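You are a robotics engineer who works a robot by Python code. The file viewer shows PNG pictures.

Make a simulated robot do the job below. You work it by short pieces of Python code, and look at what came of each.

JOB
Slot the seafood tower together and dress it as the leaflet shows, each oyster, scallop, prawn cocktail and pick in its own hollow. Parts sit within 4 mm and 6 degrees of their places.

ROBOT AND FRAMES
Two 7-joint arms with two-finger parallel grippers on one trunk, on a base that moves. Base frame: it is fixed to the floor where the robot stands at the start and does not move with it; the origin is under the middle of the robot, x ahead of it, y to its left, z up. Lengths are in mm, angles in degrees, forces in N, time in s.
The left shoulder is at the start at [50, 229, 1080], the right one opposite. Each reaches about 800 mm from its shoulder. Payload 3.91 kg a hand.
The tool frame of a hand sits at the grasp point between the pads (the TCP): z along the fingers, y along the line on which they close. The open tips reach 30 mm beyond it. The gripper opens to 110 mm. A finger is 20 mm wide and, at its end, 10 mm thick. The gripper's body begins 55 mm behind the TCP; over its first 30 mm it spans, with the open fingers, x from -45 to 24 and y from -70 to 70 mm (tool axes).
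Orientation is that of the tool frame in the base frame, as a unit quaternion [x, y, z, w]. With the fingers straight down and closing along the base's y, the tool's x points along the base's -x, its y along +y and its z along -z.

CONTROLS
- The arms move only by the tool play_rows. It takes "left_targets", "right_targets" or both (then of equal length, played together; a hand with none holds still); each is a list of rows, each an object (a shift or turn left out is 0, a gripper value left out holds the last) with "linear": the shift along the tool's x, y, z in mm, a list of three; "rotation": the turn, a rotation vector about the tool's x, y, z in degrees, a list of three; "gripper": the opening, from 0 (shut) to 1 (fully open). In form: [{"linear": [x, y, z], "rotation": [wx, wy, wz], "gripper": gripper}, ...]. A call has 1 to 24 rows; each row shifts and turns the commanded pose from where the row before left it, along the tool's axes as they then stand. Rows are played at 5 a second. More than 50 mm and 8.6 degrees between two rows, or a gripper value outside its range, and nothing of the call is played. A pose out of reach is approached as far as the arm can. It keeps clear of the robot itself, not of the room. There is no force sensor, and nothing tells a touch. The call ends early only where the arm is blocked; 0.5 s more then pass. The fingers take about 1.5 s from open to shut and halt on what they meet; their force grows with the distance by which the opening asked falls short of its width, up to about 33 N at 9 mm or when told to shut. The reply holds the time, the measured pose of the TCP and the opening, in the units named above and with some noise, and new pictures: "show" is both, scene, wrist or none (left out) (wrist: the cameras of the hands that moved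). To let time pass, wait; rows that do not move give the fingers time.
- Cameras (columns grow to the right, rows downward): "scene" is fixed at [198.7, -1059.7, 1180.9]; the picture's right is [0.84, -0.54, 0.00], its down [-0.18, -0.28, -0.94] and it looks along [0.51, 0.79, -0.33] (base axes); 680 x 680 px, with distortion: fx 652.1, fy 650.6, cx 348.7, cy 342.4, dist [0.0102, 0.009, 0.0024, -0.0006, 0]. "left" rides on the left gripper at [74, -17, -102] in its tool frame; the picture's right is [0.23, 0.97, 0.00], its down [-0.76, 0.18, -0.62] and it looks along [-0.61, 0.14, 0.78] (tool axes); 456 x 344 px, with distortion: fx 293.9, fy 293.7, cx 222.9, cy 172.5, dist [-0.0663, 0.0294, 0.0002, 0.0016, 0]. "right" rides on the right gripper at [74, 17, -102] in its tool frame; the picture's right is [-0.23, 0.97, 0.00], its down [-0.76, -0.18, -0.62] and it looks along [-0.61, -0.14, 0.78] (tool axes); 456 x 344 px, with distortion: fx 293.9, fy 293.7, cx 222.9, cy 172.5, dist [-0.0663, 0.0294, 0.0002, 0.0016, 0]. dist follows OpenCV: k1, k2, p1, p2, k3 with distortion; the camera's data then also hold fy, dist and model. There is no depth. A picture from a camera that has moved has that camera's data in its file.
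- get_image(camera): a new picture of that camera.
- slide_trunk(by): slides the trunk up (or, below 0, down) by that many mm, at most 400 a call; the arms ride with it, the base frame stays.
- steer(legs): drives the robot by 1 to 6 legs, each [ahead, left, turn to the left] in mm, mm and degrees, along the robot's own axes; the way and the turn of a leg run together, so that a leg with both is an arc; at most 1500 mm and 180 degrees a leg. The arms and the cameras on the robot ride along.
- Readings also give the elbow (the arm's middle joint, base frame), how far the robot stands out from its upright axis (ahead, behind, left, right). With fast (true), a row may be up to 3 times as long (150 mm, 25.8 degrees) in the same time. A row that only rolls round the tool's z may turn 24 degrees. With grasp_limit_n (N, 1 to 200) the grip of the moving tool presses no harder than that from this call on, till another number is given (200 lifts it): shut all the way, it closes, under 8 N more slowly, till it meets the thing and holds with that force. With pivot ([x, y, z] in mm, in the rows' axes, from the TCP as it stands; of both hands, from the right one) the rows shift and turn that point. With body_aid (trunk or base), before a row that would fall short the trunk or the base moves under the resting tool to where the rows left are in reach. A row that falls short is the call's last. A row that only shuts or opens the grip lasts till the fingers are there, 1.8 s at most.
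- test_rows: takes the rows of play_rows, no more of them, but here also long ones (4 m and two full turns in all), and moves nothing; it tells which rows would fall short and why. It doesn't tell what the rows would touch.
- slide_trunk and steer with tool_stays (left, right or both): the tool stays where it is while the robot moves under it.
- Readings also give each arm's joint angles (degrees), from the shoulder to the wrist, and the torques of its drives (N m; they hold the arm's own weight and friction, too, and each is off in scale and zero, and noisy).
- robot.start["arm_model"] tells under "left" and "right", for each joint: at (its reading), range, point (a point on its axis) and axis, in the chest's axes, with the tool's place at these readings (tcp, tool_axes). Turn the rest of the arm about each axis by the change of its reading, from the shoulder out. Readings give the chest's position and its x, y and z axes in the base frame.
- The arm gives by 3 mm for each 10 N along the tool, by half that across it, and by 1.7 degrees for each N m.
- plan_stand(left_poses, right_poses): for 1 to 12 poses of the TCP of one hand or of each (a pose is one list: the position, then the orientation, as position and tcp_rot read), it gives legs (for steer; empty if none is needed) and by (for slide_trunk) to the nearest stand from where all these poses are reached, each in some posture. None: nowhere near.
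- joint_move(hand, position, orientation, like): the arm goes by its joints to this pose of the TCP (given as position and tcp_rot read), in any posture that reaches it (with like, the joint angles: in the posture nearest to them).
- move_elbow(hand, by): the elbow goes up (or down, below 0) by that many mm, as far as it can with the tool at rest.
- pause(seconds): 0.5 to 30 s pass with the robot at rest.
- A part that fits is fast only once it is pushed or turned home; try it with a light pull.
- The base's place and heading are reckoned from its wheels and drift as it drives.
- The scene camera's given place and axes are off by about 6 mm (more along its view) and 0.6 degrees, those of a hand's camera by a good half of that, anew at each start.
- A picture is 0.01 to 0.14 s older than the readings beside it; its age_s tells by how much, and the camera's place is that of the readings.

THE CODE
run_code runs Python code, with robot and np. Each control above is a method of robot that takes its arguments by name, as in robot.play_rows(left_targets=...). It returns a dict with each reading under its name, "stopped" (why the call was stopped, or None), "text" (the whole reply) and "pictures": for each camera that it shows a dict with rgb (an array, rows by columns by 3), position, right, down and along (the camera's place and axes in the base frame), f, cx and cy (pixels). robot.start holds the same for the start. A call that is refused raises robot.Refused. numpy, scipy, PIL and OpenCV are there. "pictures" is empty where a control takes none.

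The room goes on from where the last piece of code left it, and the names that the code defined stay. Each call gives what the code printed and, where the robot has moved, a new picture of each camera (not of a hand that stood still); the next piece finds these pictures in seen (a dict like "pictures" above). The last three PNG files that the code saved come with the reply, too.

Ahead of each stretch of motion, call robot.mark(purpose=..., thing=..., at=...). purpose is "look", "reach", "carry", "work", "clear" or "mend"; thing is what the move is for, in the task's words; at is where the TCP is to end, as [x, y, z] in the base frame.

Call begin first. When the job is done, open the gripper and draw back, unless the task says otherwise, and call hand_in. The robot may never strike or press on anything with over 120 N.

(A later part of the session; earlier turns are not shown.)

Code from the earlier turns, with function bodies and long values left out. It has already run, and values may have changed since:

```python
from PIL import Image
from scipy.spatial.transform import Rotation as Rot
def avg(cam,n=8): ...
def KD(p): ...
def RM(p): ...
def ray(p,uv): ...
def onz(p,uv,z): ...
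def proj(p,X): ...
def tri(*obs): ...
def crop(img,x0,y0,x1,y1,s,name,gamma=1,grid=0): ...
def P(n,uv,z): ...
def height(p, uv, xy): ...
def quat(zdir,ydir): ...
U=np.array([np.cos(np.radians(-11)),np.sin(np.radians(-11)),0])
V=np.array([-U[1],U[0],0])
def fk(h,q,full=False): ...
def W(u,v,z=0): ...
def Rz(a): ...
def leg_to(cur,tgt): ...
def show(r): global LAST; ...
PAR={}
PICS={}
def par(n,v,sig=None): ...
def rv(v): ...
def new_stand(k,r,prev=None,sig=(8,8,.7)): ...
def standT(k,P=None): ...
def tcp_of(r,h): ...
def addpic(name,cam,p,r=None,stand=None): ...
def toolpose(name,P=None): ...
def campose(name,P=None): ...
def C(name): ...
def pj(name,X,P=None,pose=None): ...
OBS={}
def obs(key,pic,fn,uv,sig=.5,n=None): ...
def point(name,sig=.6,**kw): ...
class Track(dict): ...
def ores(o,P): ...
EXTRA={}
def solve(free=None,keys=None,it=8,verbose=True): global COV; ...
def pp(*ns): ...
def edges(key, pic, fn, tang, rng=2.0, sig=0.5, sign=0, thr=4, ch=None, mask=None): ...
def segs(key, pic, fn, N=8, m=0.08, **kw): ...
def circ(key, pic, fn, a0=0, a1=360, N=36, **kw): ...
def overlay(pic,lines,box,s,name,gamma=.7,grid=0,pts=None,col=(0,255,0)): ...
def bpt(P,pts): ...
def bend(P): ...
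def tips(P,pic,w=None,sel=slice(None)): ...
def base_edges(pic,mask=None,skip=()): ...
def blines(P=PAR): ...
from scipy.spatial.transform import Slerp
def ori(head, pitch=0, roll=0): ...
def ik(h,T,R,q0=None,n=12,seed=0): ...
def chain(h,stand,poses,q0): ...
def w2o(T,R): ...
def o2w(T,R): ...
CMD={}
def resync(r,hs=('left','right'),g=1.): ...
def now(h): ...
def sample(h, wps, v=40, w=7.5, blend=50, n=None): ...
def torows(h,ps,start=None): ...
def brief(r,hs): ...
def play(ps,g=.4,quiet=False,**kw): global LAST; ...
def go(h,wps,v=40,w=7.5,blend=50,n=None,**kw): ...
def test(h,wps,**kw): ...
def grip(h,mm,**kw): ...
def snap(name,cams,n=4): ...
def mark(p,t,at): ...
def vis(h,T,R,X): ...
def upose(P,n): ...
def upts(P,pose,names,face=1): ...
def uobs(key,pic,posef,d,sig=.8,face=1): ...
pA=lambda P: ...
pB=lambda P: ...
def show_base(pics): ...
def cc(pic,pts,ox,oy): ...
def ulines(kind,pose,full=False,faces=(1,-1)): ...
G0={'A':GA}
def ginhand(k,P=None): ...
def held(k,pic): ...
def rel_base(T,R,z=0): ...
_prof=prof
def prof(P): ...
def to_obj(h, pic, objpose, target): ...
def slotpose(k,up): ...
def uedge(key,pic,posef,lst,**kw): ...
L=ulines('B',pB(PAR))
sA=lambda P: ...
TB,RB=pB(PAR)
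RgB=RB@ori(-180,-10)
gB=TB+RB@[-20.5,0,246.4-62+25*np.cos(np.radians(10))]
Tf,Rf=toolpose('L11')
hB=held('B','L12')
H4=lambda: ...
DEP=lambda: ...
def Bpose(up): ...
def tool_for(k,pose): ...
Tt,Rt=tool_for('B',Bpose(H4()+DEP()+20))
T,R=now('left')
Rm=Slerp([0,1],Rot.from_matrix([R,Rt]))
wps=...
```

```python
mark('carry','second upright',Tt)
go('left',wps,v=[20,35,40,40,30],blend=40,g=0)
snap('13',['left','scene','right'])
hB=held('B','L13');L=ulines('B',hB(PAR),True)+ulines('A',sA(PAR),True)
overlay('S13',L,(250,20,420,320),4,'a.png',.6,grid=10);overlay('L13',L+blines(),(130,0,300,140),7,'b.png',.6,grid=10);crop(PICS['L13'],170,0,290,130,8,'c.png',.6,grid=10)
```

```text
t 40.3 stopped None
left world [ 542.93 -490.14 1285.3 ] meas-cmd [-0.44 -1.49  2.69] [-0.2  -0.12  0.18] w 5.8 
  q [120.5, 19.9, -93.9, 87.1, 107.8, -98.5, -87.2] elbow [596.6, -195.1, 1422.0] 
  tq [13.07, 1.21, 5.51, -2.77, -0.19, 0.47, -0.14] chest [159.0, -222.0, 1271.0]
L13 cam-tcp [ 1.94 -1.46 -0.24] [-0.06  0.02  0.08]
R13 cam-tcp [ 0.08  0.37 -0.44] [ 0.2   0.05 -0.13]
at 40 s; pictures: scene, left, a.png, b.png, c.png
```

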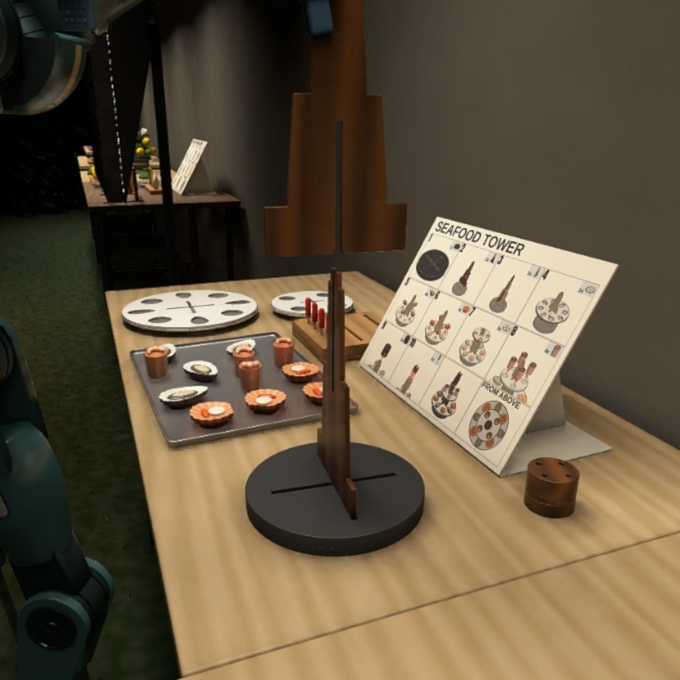

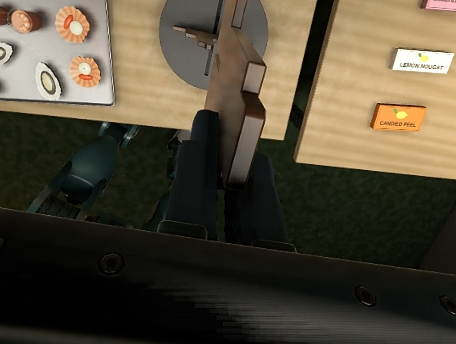

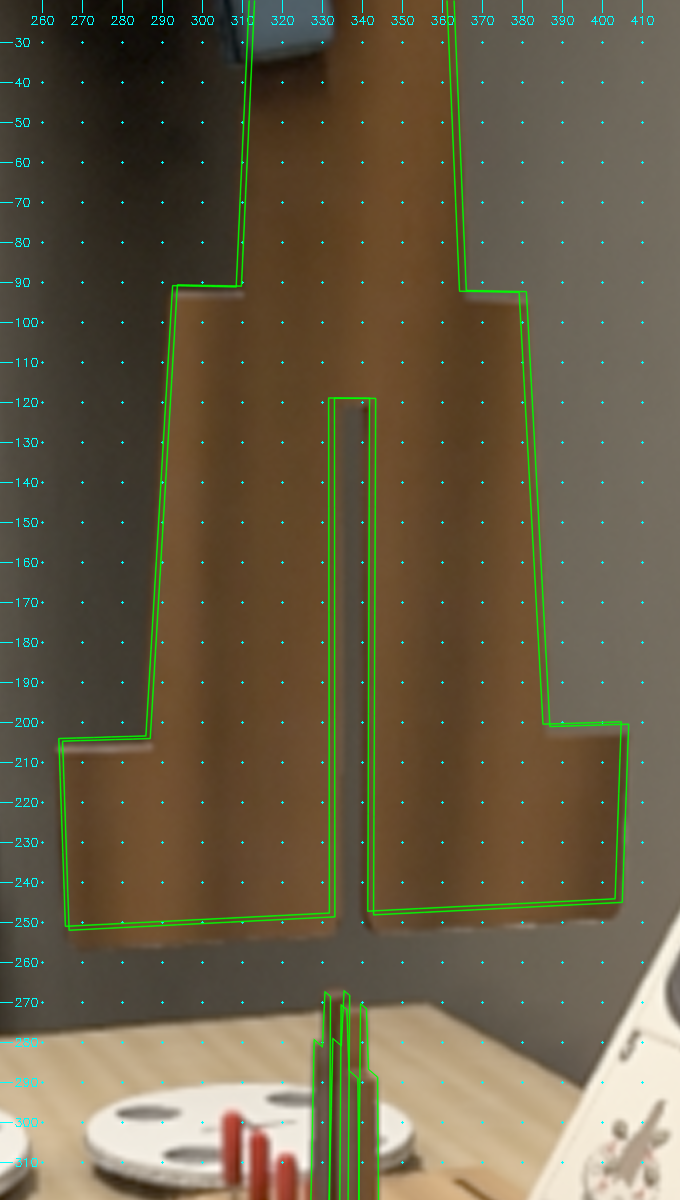

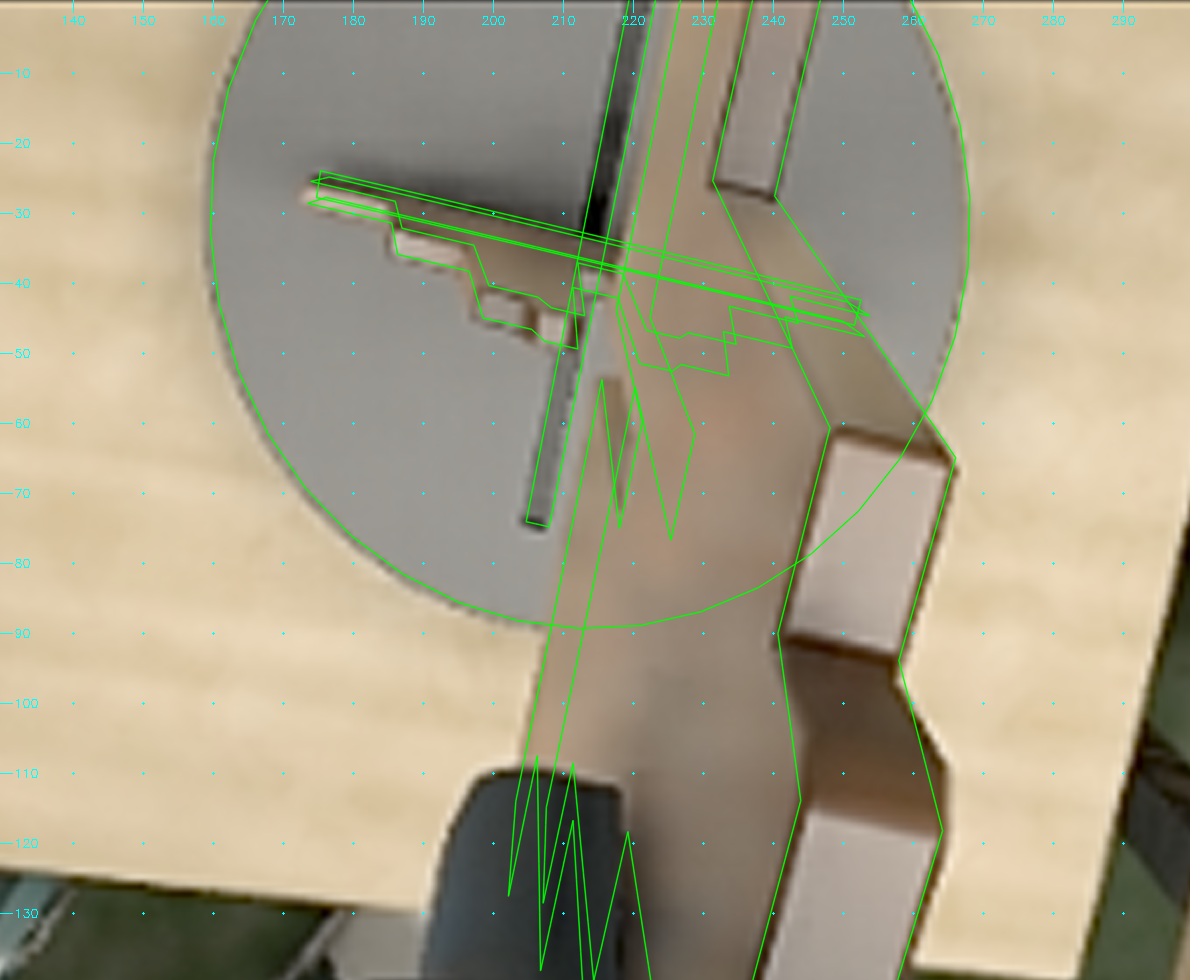

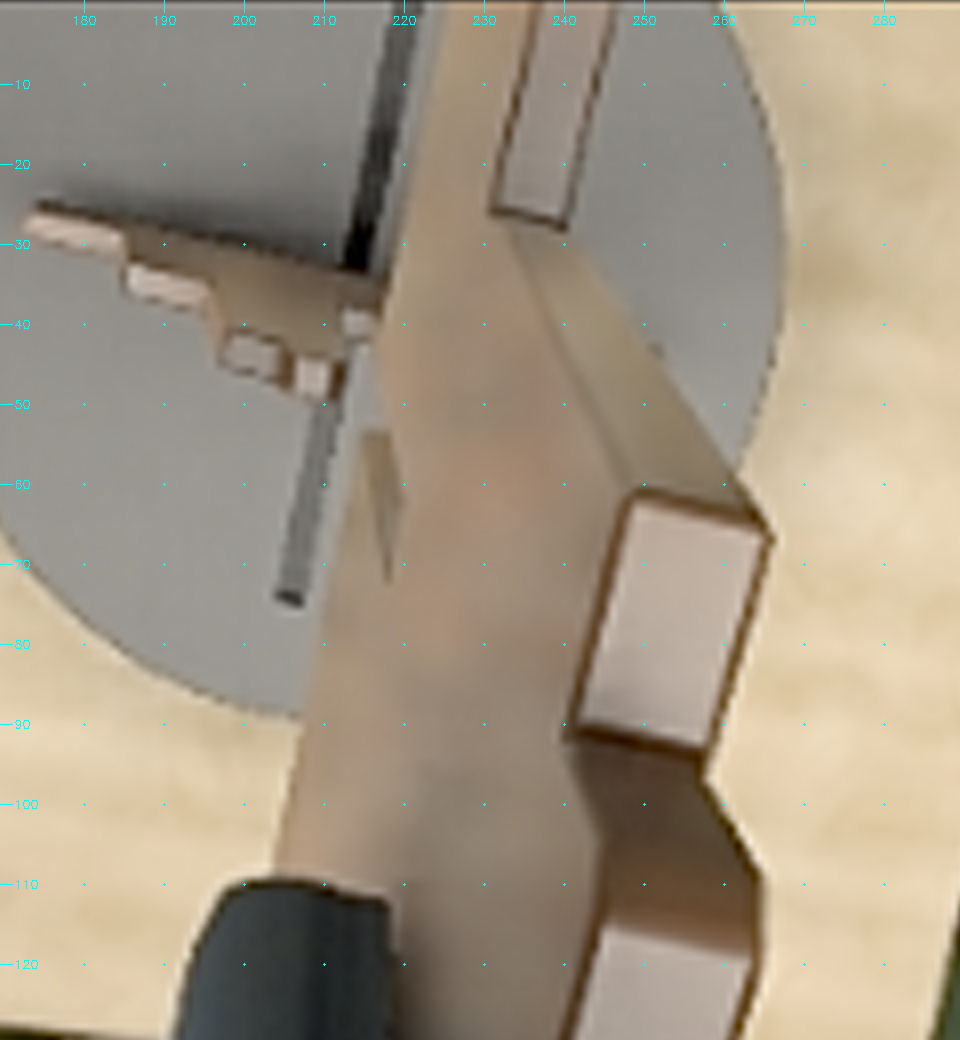

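```python
par('sw',[3.5],[1.5])
def prof(P):
    d=_prof(P);d['s3i']=(P['w3b'][0],d['s3i'][1]);d['m']=(P['sw'][0],d['m'][1]);d['bi']=(P['sw'][0],d['bi'][1]);d['fi']=(P['sw'][0],0);return d
uobs('B13p','S13',hB,{'-b':(266.5,256.5),'+b':(405,249),'-s1o':(264.7,206.5),'+s1o':(406.7,202.5),'-s2o':(293.5,93),'+s2o':(381.3,94.5),'-s1i':(287.3,206),'+s2i':(366,94)},1,-1)
uobs('A13p','L13',sA,{'+s1o':(172.3,28),'+s2o':(185,35.7),'+s3o':(197.3,45),'+to':(206.3,48.7)},.6,1)
uobs('A13q','L13',sA,{'+s2o':(185.5,32.2),'+s3o':(198.3,40.5),'+to':(207,43.8)},.6,-1)
obs('b13','L13',lambda P:bend(P)[:1],[(205.7,74.7)],.5)
solve(verbose=1.3)
BS=[('-b','-bi',-1),('+b','+bi',-1),('-b','-s1o',1),('+b','+s1o',-1),('-s1i','-s2o',1),('+s1i','+s2o',-1),('-s2i','-s3o',1),('+s2i','+s3o',-1),('-bi','-m',-1),('+bi','+m',1),('+s1i','+s1o',-1)]
for it in range(2):
    uedge('B13','S13',hB,BS,rng=2,N=8,thr=1,sig=.6,ch=[1,0,-1],mask=lambda x,y:y>45)
    uedge('B13L','L13',hB,[('-b','-bi',1),('+b','+bi',1)],rng=1.5,N=10,thr=1,sig=.5,ch=[1,0,-1],mask=lambda x,y:y<86)
    circ('bcL13','L13',lambda P:(P['base'][:3],np.eye(3),P['basedim'][0]),N=60,rng=1.5,sig=.8,thr=2,mask=lambda x,y:x<203 or (x>261 and y<55))
    solve(verbose=1.3)
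pp('gB','prof','dep','sw','stA','base','p_L13','scene')
def relB(pose):
    T,R=sA(PAR);Rb=R@Rz(-90);top=T+R@[0,0,H4()];o=pose[0]+pose[1]@[0,0,-DEP()]
    return Rb.T@(o-top),Rot.from_matrix(Rb.T@pose[1]).as_rotvec(degrees=True)
print('B bottom rel A top (along B,across B,up)',relB(hB(PAR)))
L=ulines('B',hB(PAR),True)+ulines('A',sA(PAR),True)
overlay('S13',L,(255,180,415,300),7,'a.png',.6);overlay('L13',L+blines(),(160,10,250,90),12,'b.png',.6)
```

```text
rms px: {'A8+s2i+s3o1': 0.83, 'A11-f-s1o1': 0.89, 'A11-s2i-s3o-1': 0.88}
rms px: {'A8+s2i+s3o1': 0.83, 'A11-f-s1o1': 0.9, 'A11-s2i-s3o-1': 0.86}
rms px: {'A8+s2i+s3o1': 0.83, 'A11-f-s1o1': 0.9, 'A11-s2i-s3o-1': 0.86}
gB [ 0.74  0.27 -0.41  0.06  0.22  0.03] +- [0.42 0.31 1.24 0.08 0.09 0.22]
prof [ 74.46  52.7   43.66  28.17  21.66  10.79  25.83 130.76 231.17 246.9    2.64   5.26 106.19] +- [0.22 0.29 0.19 0.2  0.12 0.1  0.94 0.94 0.98 0.98 0.04 0.16 1.81]
dep [24.17] +- [0.98]
sw [3.94] +- [0.16]
stA [ 564.86 -494.56  786.25   73.71    0.12   -0.07] +- [1.11 1.13 1.37 0.17 0.1  0.15]
base [ 565.37 -495.36  776.02  -16.14] +- [1.12 1.16 1.38 0.18]
p_L13 [-0.08 -0.22 -0.54 -0.05 -0.01  0.01] +- [0.49 0.54 0.53 0.08 0.08 0.1 ]
scene [ 9.73 -5.54  7.01 -0.02  0.48 -0.49] +- [2.32 2.14 1.62 0.07 0.13 0.08]
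B bottom rel A top (along B,across B,up) (array([ 1.2 , -1.66, 18.5 ]), array([-0.09, -0.36,  0.14]))
at 40 s; pictures: a.png, b.png
```

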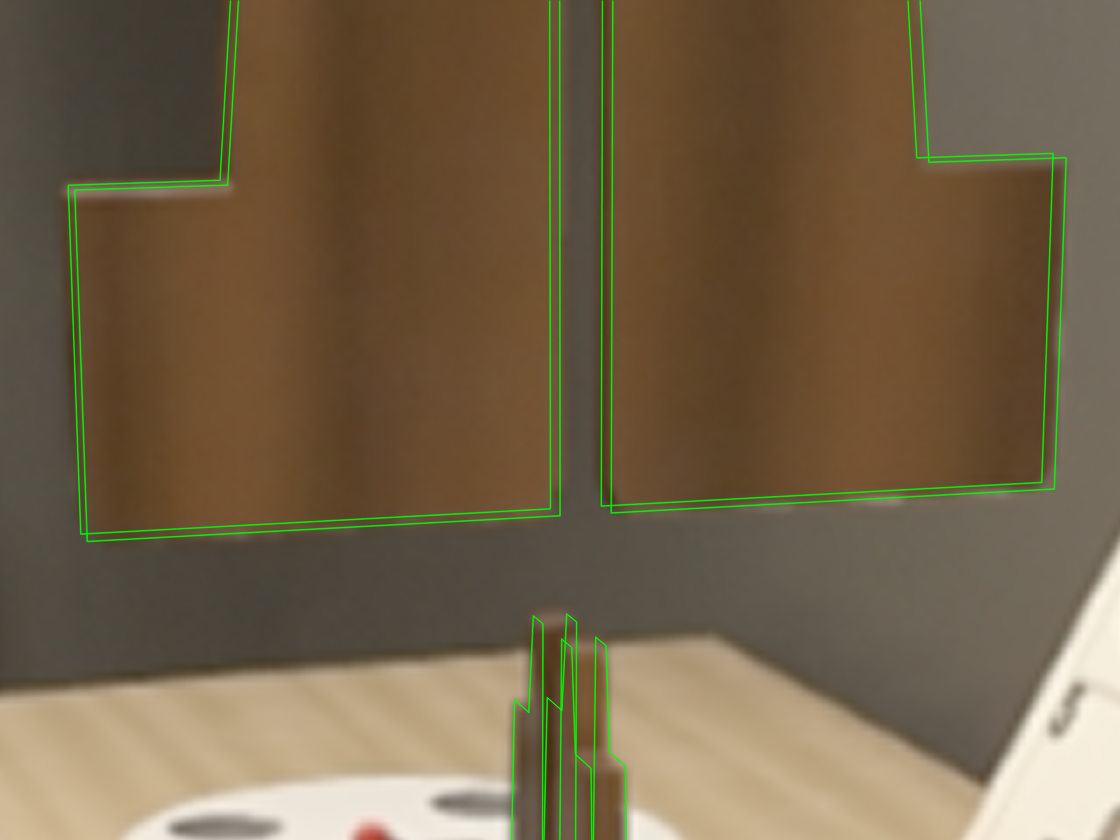

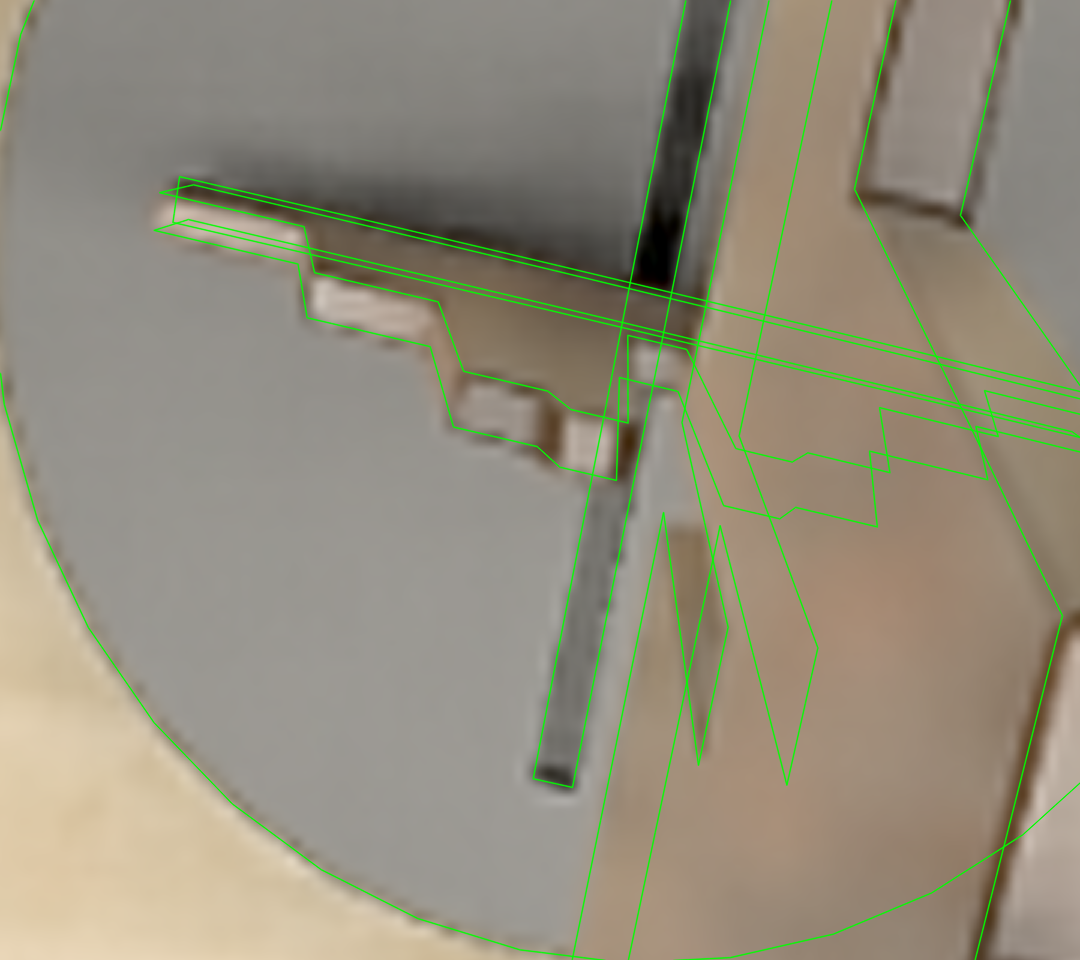

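```python
mark('work','second upright',tool_for('B',Bpose(0))[0])
def Bpose(up):
    T,R=sA(PAR);return T+R@[0,0,up],R@Rz(-90)
T1,R1_=to_obj('left','L13',hB(PAR),Bpose(H4()+DEP()+6));T1=T1+[0,0,-2]
go('left',[(T1,R1_),(T1-[0,0,25],R1_),(T1-[0,0,95],R1_)],v=[8,10,22],blend=0,g=0)
snap('14',['left','scene','right'])
hB=held('B','L14');print(relB(hB(PAR)))
L=ulines('B',hB(PAR),True)+ulines('A',sA(PAR),True)
overlay('S14',L,(255,180,415,400),5,'a.png',.6);overlay('L14',L+blines(),(150,0,260,100),10,'b.png',.6)
```

```text
t 42.4 stopped None
left world [ 543.4  -489.26 1174.3 ] meas-cmd [-0.46 -1.24  1.03] [-0.31  0.01  0.2 ] w 5.8 
  q [111.9, 22.4, -100.6, 97.0, 100.0, -87.3, -81.4] elbow [617.6, -197.2, 1376.1] 
  tq [14.25, -0.13, 5.84, -3.13, -0.18, 0.25, -0.11] chest [157.7, -221.0, 1269.6]
L14 cam-tcp [ 1.12 -0.48  0.05] [ 0.05 -0.19  0.07]
R14 cam-tcp [ 0.08  0.37 -0.44] [ 0.18  0.06 -0.12]
(array([ -1.15,  -0.35, -92.42]), array([-0.05,  0.22,  0.02]))
at 42 s; pictures: scene, left, a.png, b.png
```

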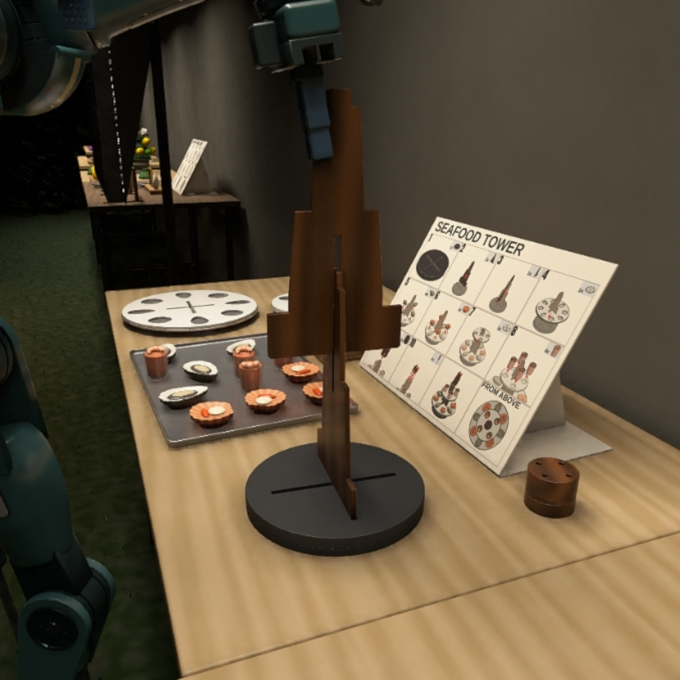

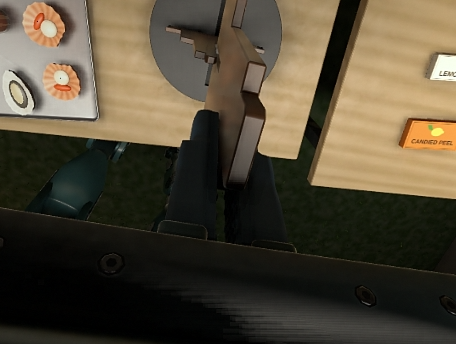

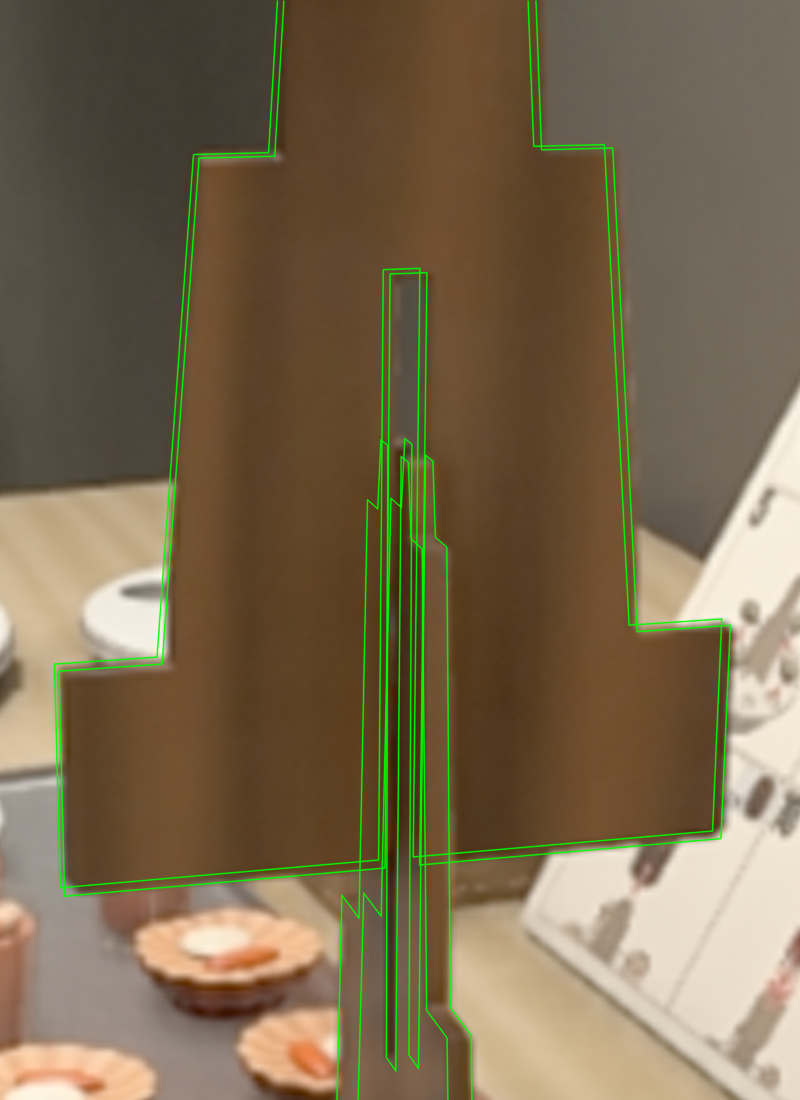

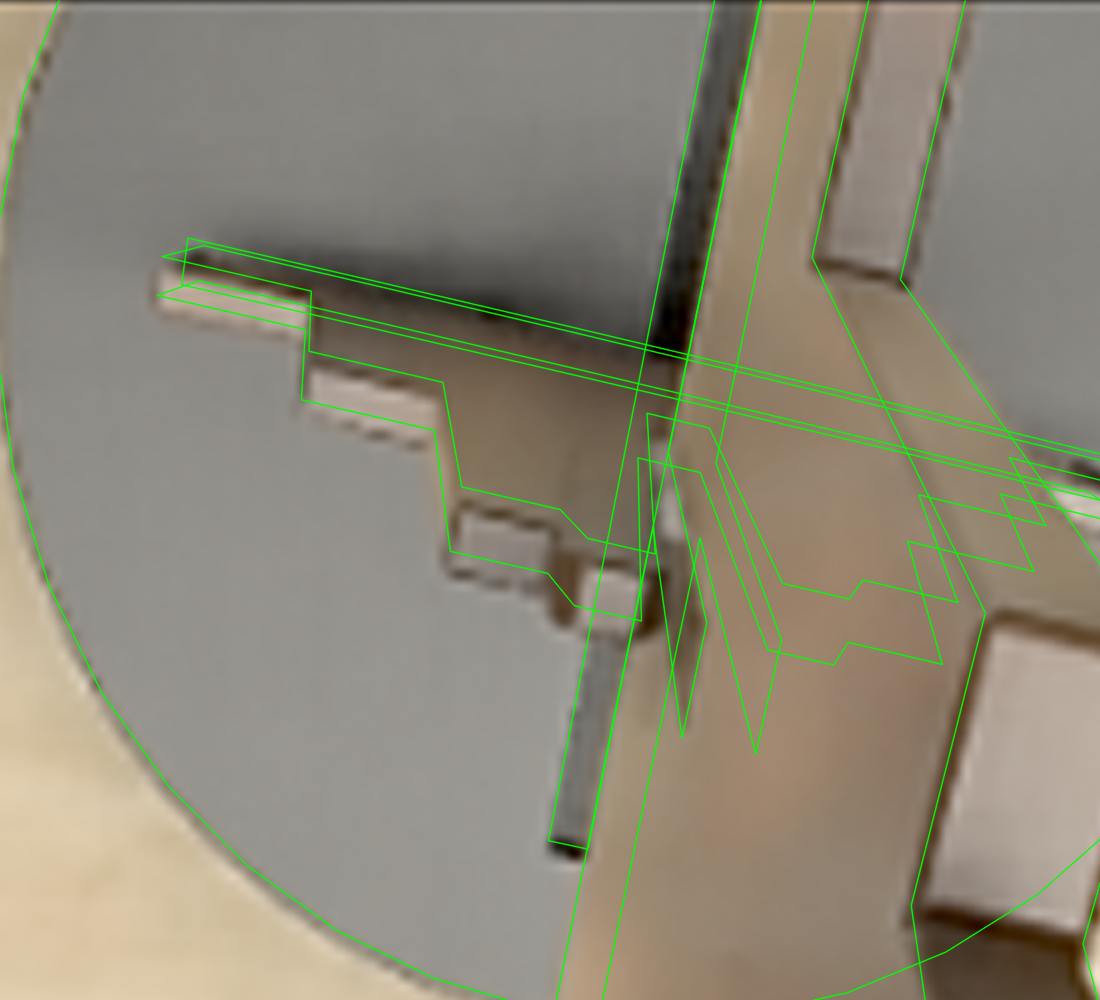

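```python
T,R=now('left')
go('left',[(T-[0,0,30],R),(T-[0,0,58],R),(T-[0,0,159],R)],v=[18,10,22],blend=0,g=0)
snap('15',['left','scene','right'])
hB=held('B','L15');print(relB(hB(PAR)))
for it in range(2):
    uedge('B15','S15',hB,[b for b in BS if 'm' not in b[1] and 'bi' not in b[1]],rng=2,N=8,thr=2,sig=.6,mask=lambda x,y:y>365)
    uedge('B15L','L15',hB,[('-b','-bi',1),('+b','+bi',1)],rng=1.5,N=10,thr=1,sig=.5,ch=[1,0,-1],mask=lambda x,y:y<100)
    circ('bcL15','L15',lambda P:(P['base'][:3],np.eye(3),P['basedim'][0]),N=60,rng=2.5,sig=.6,thr=2,mask=lambda x,y:x<185 or (x>272))
    solve(free=['p_L15'],verbose=False)
def rel_base0(T,R,z=0):
    b=PAR['base'];Rb=Rz(b[3]);o=T+R@[0,0,z];return Rb.T@(o-b[:3]),Rot.from_matrix(Rb.T@R).as_rotvec(degrees=True)
print(relB(hB(PAR)),rel_base0(*hB(PAR),-DEP()))
L=ulines('B',hB(PAR),True)+blines()
overlay('S15',L,(255,420,415,530),7,'a.png',.6);overlay('L15',L,(120,0,310,150),6,'b.png',.6);crop(PICS['S15'],255,420,415,530,7,'c.png',.6)
```

```text
t 45.1 stopped None
left world [ 545.   -489.35 1014.9 ] meas-cmd [ 1.14 -1.34  0.63] [-0.21 -0.01  0.32] w 5.8 
  q [97.5, 20.4, -111.3, 97.9, 84.5, -72.9, -75.4] elbow [626.6, -218.1, 1300.3] 
  tq [14.25, 0.42, 6.15, -1.26, -0.06, 0.3, -0.16] chest [158.6, -221.7, 1268.6]
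L15 cam-tcp [ 1.14 -1.    0.48] [ 0.01 -0.09  0.1 ]
R15 cam-tcp [ 0.01  0.29 -0.44] [ 0.19  0.05 -0.13]
(array([   0.92,    0.45, -252.01]), array([0.03, 0.19, 0.13]))
no edges B15-s2i-s3o1
no edges B15+s2i+s3o-1
no edges B15L-b-bi1
no edges B15-s2i-s3o1
no edges B15+s2i+s3o-1
no edges B15L-b-bi1
(array([   1.57,    0.08, -250.78]), array([-0.07,  0.01,  0.21])) (array([0.85, 0.71, 6.34]), array([0.01, 0.12, 0.05]))
at 45 s; pictures: scene, left, a.png, b.png, c.png
```

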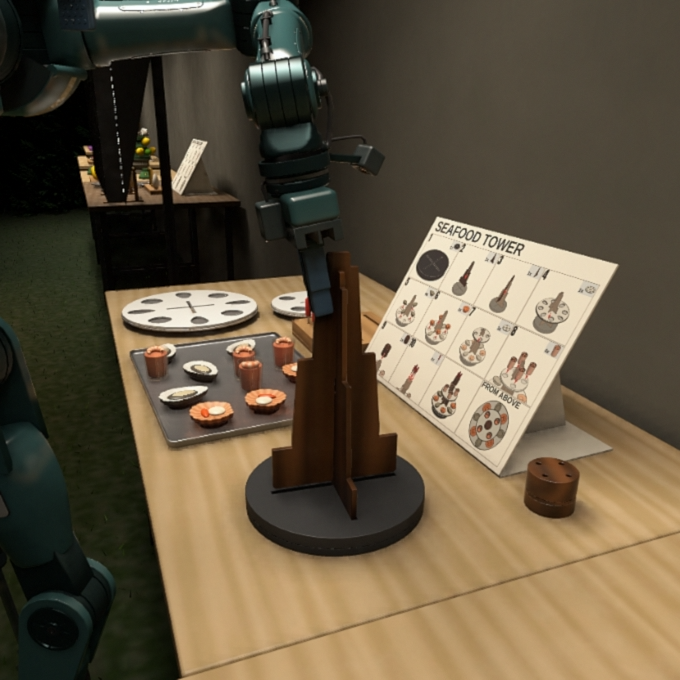

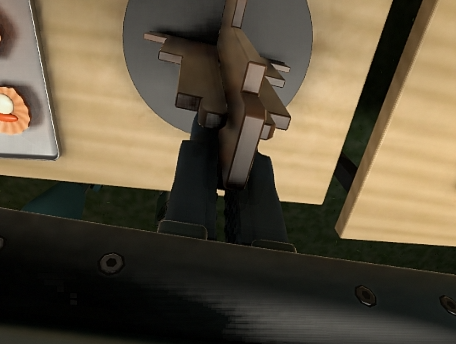

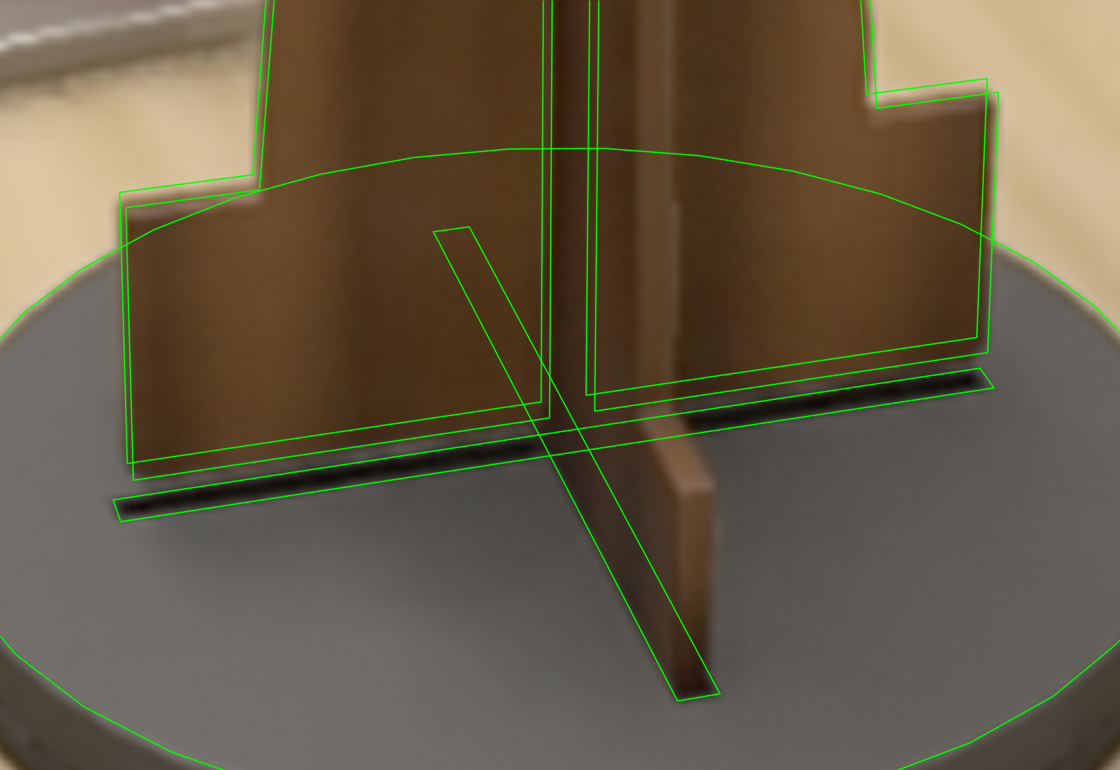

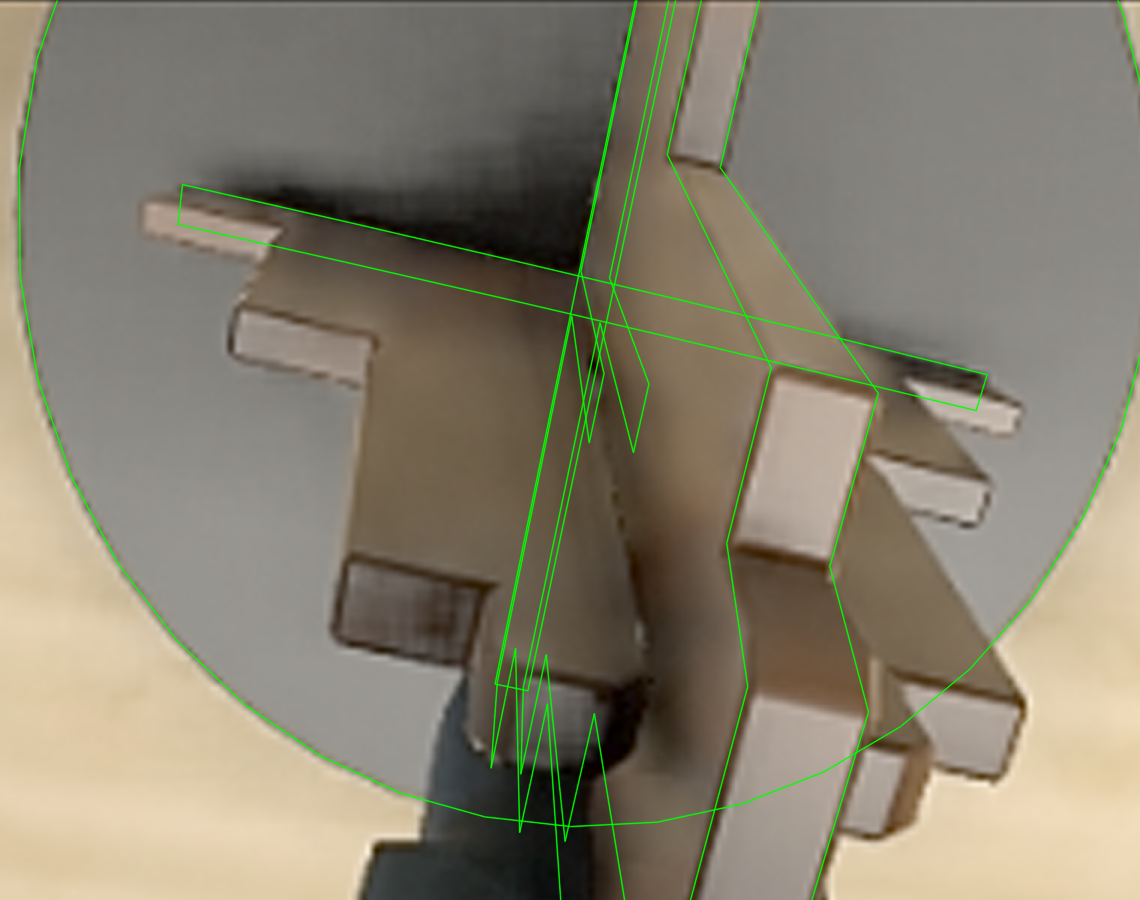

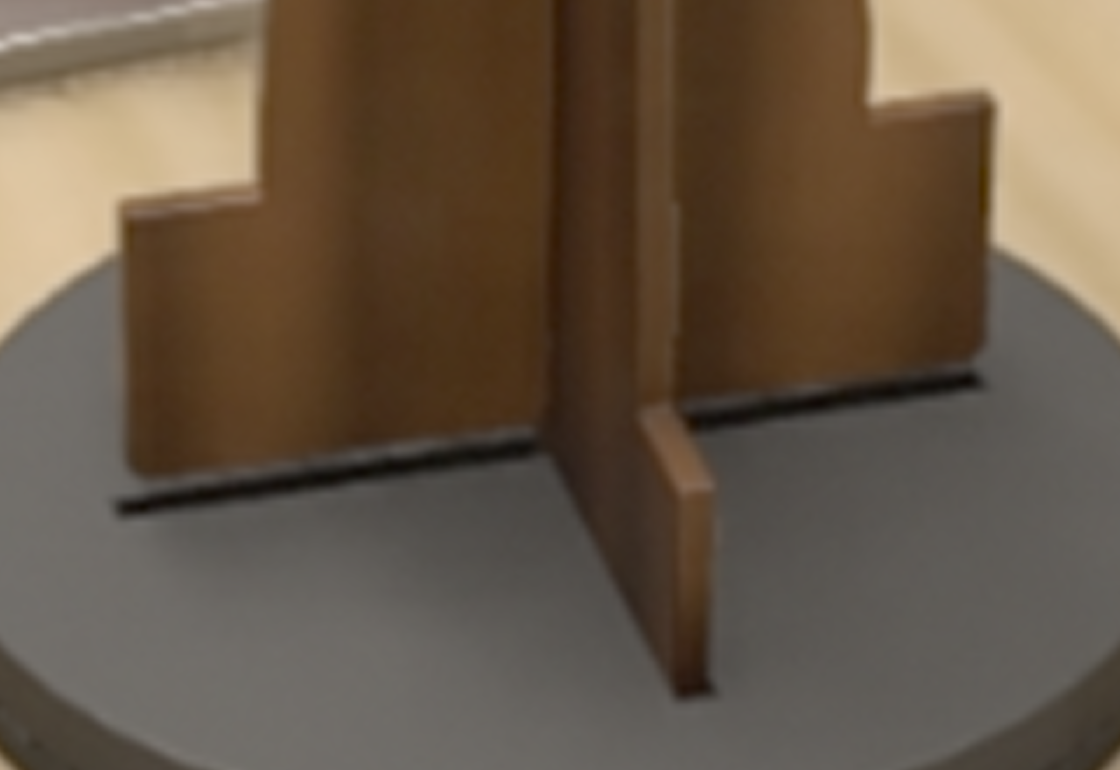

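```python
T,R=now('left');Rb=Rz(PAR['base'][3]);T1=T+Rb@[-.7,-.6,0]
r=go('left',[(T1-[0,0,2],R),(T1-[0,0,12],R)],v=3,blend=0,g=0)
if tcp_of(r,'left')[0][2]-CMD['left'][0][2]<3 and r['left_joint torques'][0]>12.3:
    r=go('left',[(T1-[0,0,25],R)],v=4,g=0)
snap('16',['left','scene'])
hB=held('B','L16');print(relB(hB(PAR)),rel_base0(*hB(PAR),-DEP()))
crop(PICS['S16'],255,250,415,530,4,'c.png',.6)
```

```text
t 46.6 stopped None
left world [ 544.9  -489.35 1003.1 ] meas-cmd [ 1.88 -0.96  0.83] [-0.22 -0.12  0.21] w 5.8 
  q [96.1, 20.2, -112.0, 97.7, 83.1, -72.1, -74.8] elbow [628.7, -218.1, 1294.5] 
  tq [13.8, 0.76, 5.23, -1.39, -0.08, 0.05, -0.23] chest [158.6, -221.9, 1268.5]
t 47.8 stopped None
left world [ 542.7  -488.66  995.7 ] meas-cmd [-0.32 -0.26  6.43] [-0.14 -0.36  0.22] w 5.8 
  q [95.3, 19.7, -112.3, 97.2, 82.1, -71.7, -74.4] elbow [628.3, -222.9, 1288.3] 
  tq [9.71, 0.82, 2.46, -1.13, -0.22, 0.61, -0.25] chest [157.1, -221.1, 1269.2]
L16 cam-tcp [ 1.72 -1.33 -1.48] [ 0.04 -0.    0.  ]
(array([   0.14,    1.31, -270.05]), array([ 0.21, -0.18,  0.08])) (array([ -0.62,   1.97, -12.92]), array([ 0.29, -0.06, -0.07]))
at 48 s; pictures: scene, left, c.png
```

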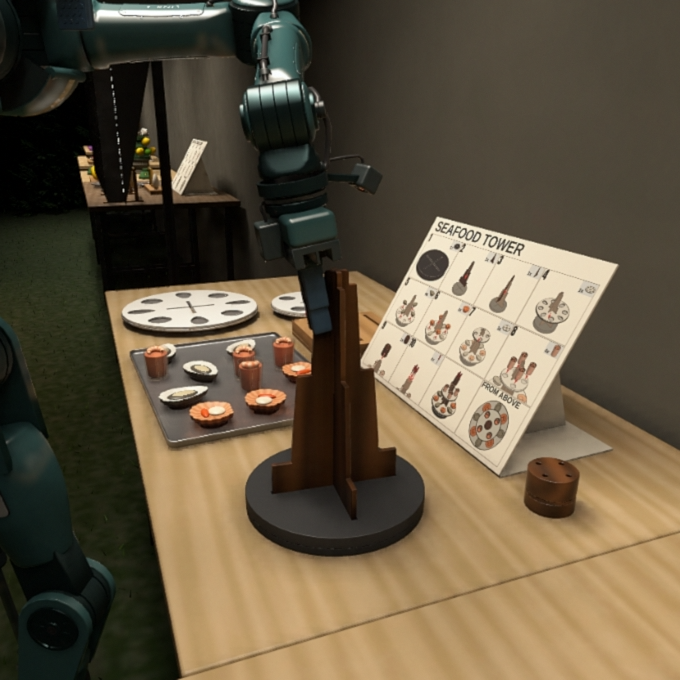

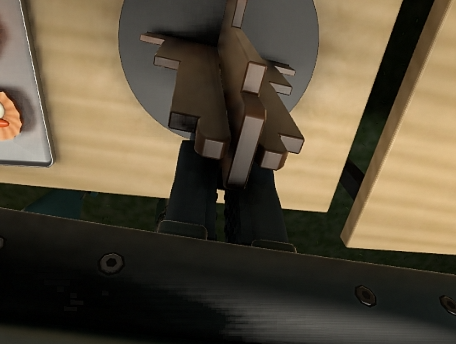

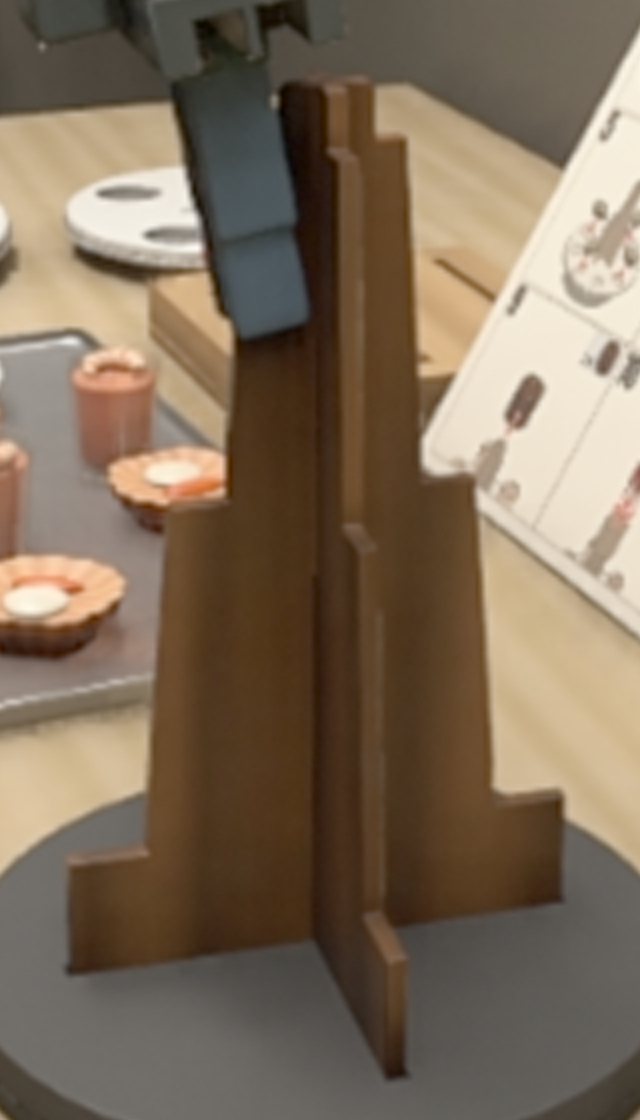

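```python
par('big',np.r_[PAR['bigx'],-11]);par('bigd',[138,10,54,3.3]) # radius, thickness, slot half length, half width
def tpt(P,pts,n='big'): b=P[n];return np.array(pts,float)@rv([0,0,b[3]]).T+b[:3]
obs('gS','S0',lambda P:tpt(P,[[-P['bigd'][2],0,0],[P['bigd'][2],0,0],[0,P['bigd'][2],0],[0,-P['bigd'][2],0],[0,0,0]]),[(166,308.4),(213.7,303.8),(187,300.7),(194,312.2),(190.6,306.1)],.6)
obs('gL','L0',lambda P:tpt(P,[[P['bigd'][2],0,0],[0,-P['bigd'][2],0],[0,0,0]]),[(296.3,227.5),(286,197.5),(315.5,205.7)],.6)
obs('gr','S0',lambda P:tpt(P,[[P['bigd'][0]*np.cos(np.radians(a)),P['bigd'][0]*np.sin(np.radians(a)),0] for a in(-98,82)]),[(199,326.3),(184,289.6)],.6,np.array([[0,1.],[0,1]]))
solve(free=['big','bigd'],verbose=False);pp('big','bigd')
for it in range(2):
    circ('gcL0','L0',lambda P:(P['big'][:3],np.eye(3),P['bigd'][0]),N=60,rng=3,sig=.8,thr=8,mask=lambda x,y:y<235 and not(395<x and y>200))
    circ('gcS0','S0',lambda P:(P['big'][:3],np.eye(3),P['bigd'][0]),N=60,rng=1.5,sig=.8,thr=4)
    solve(free=['big','bigd'],verbose=False)
pp('big','bigd','zt');print(PAR['big'][:3]@U,PAR['big'][:3]@V)
an=np.radians(np.arange(0,361,6));ring=lambda c,r:np.array(c)+np.c_[r*np.cos(an),r*np.sin(an),0*an]
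b=PAR['big'][:3];r_=PAR['bigd'][0]
L=[ring(b,r_),ring(b-[0,0,10],r_),ring(np.r_[b[:2],PAR['zt']],r_)]
o1=overlay('S0',L,(115,280,265,345),9,None,.5);o2=crop(PICS['S16'],115,280,265,345,9,None,.4);Image.fromarray(np.vstack([o1,o2])).save('a.png')
o1=overlay('L0',L,(210,105,425,265),5,None,.8);o2=crop(PICS['L0'],210,105,425,205,5,None,.7);Image.fromarray(np.vstack([o1,o2])).save('b.png')
crop(PICS['S13'],262,280,365,330,12,'c.png',.5,grid=10)
```

```text
big [682.86 307.22 776.3  -10.94] +- [0.71 0.96 0.67 0.69]
bigd [150.41  10.    52.91   3.3 ] +- [    3.41 10000.       0.72 10000.  ]
big [682.89 307.13 775.47 -10.88] +- [0.4  0.43 0.31 0.68]
bigd [146.18  10.    52.83   3.3 ] +- [    0.28 10000.       0.63 10000.  ]
zt [753.06] +- None
611.7413418744121 431.7869246324175
at 48 s; pictures: a.png, b.png, c.png
```

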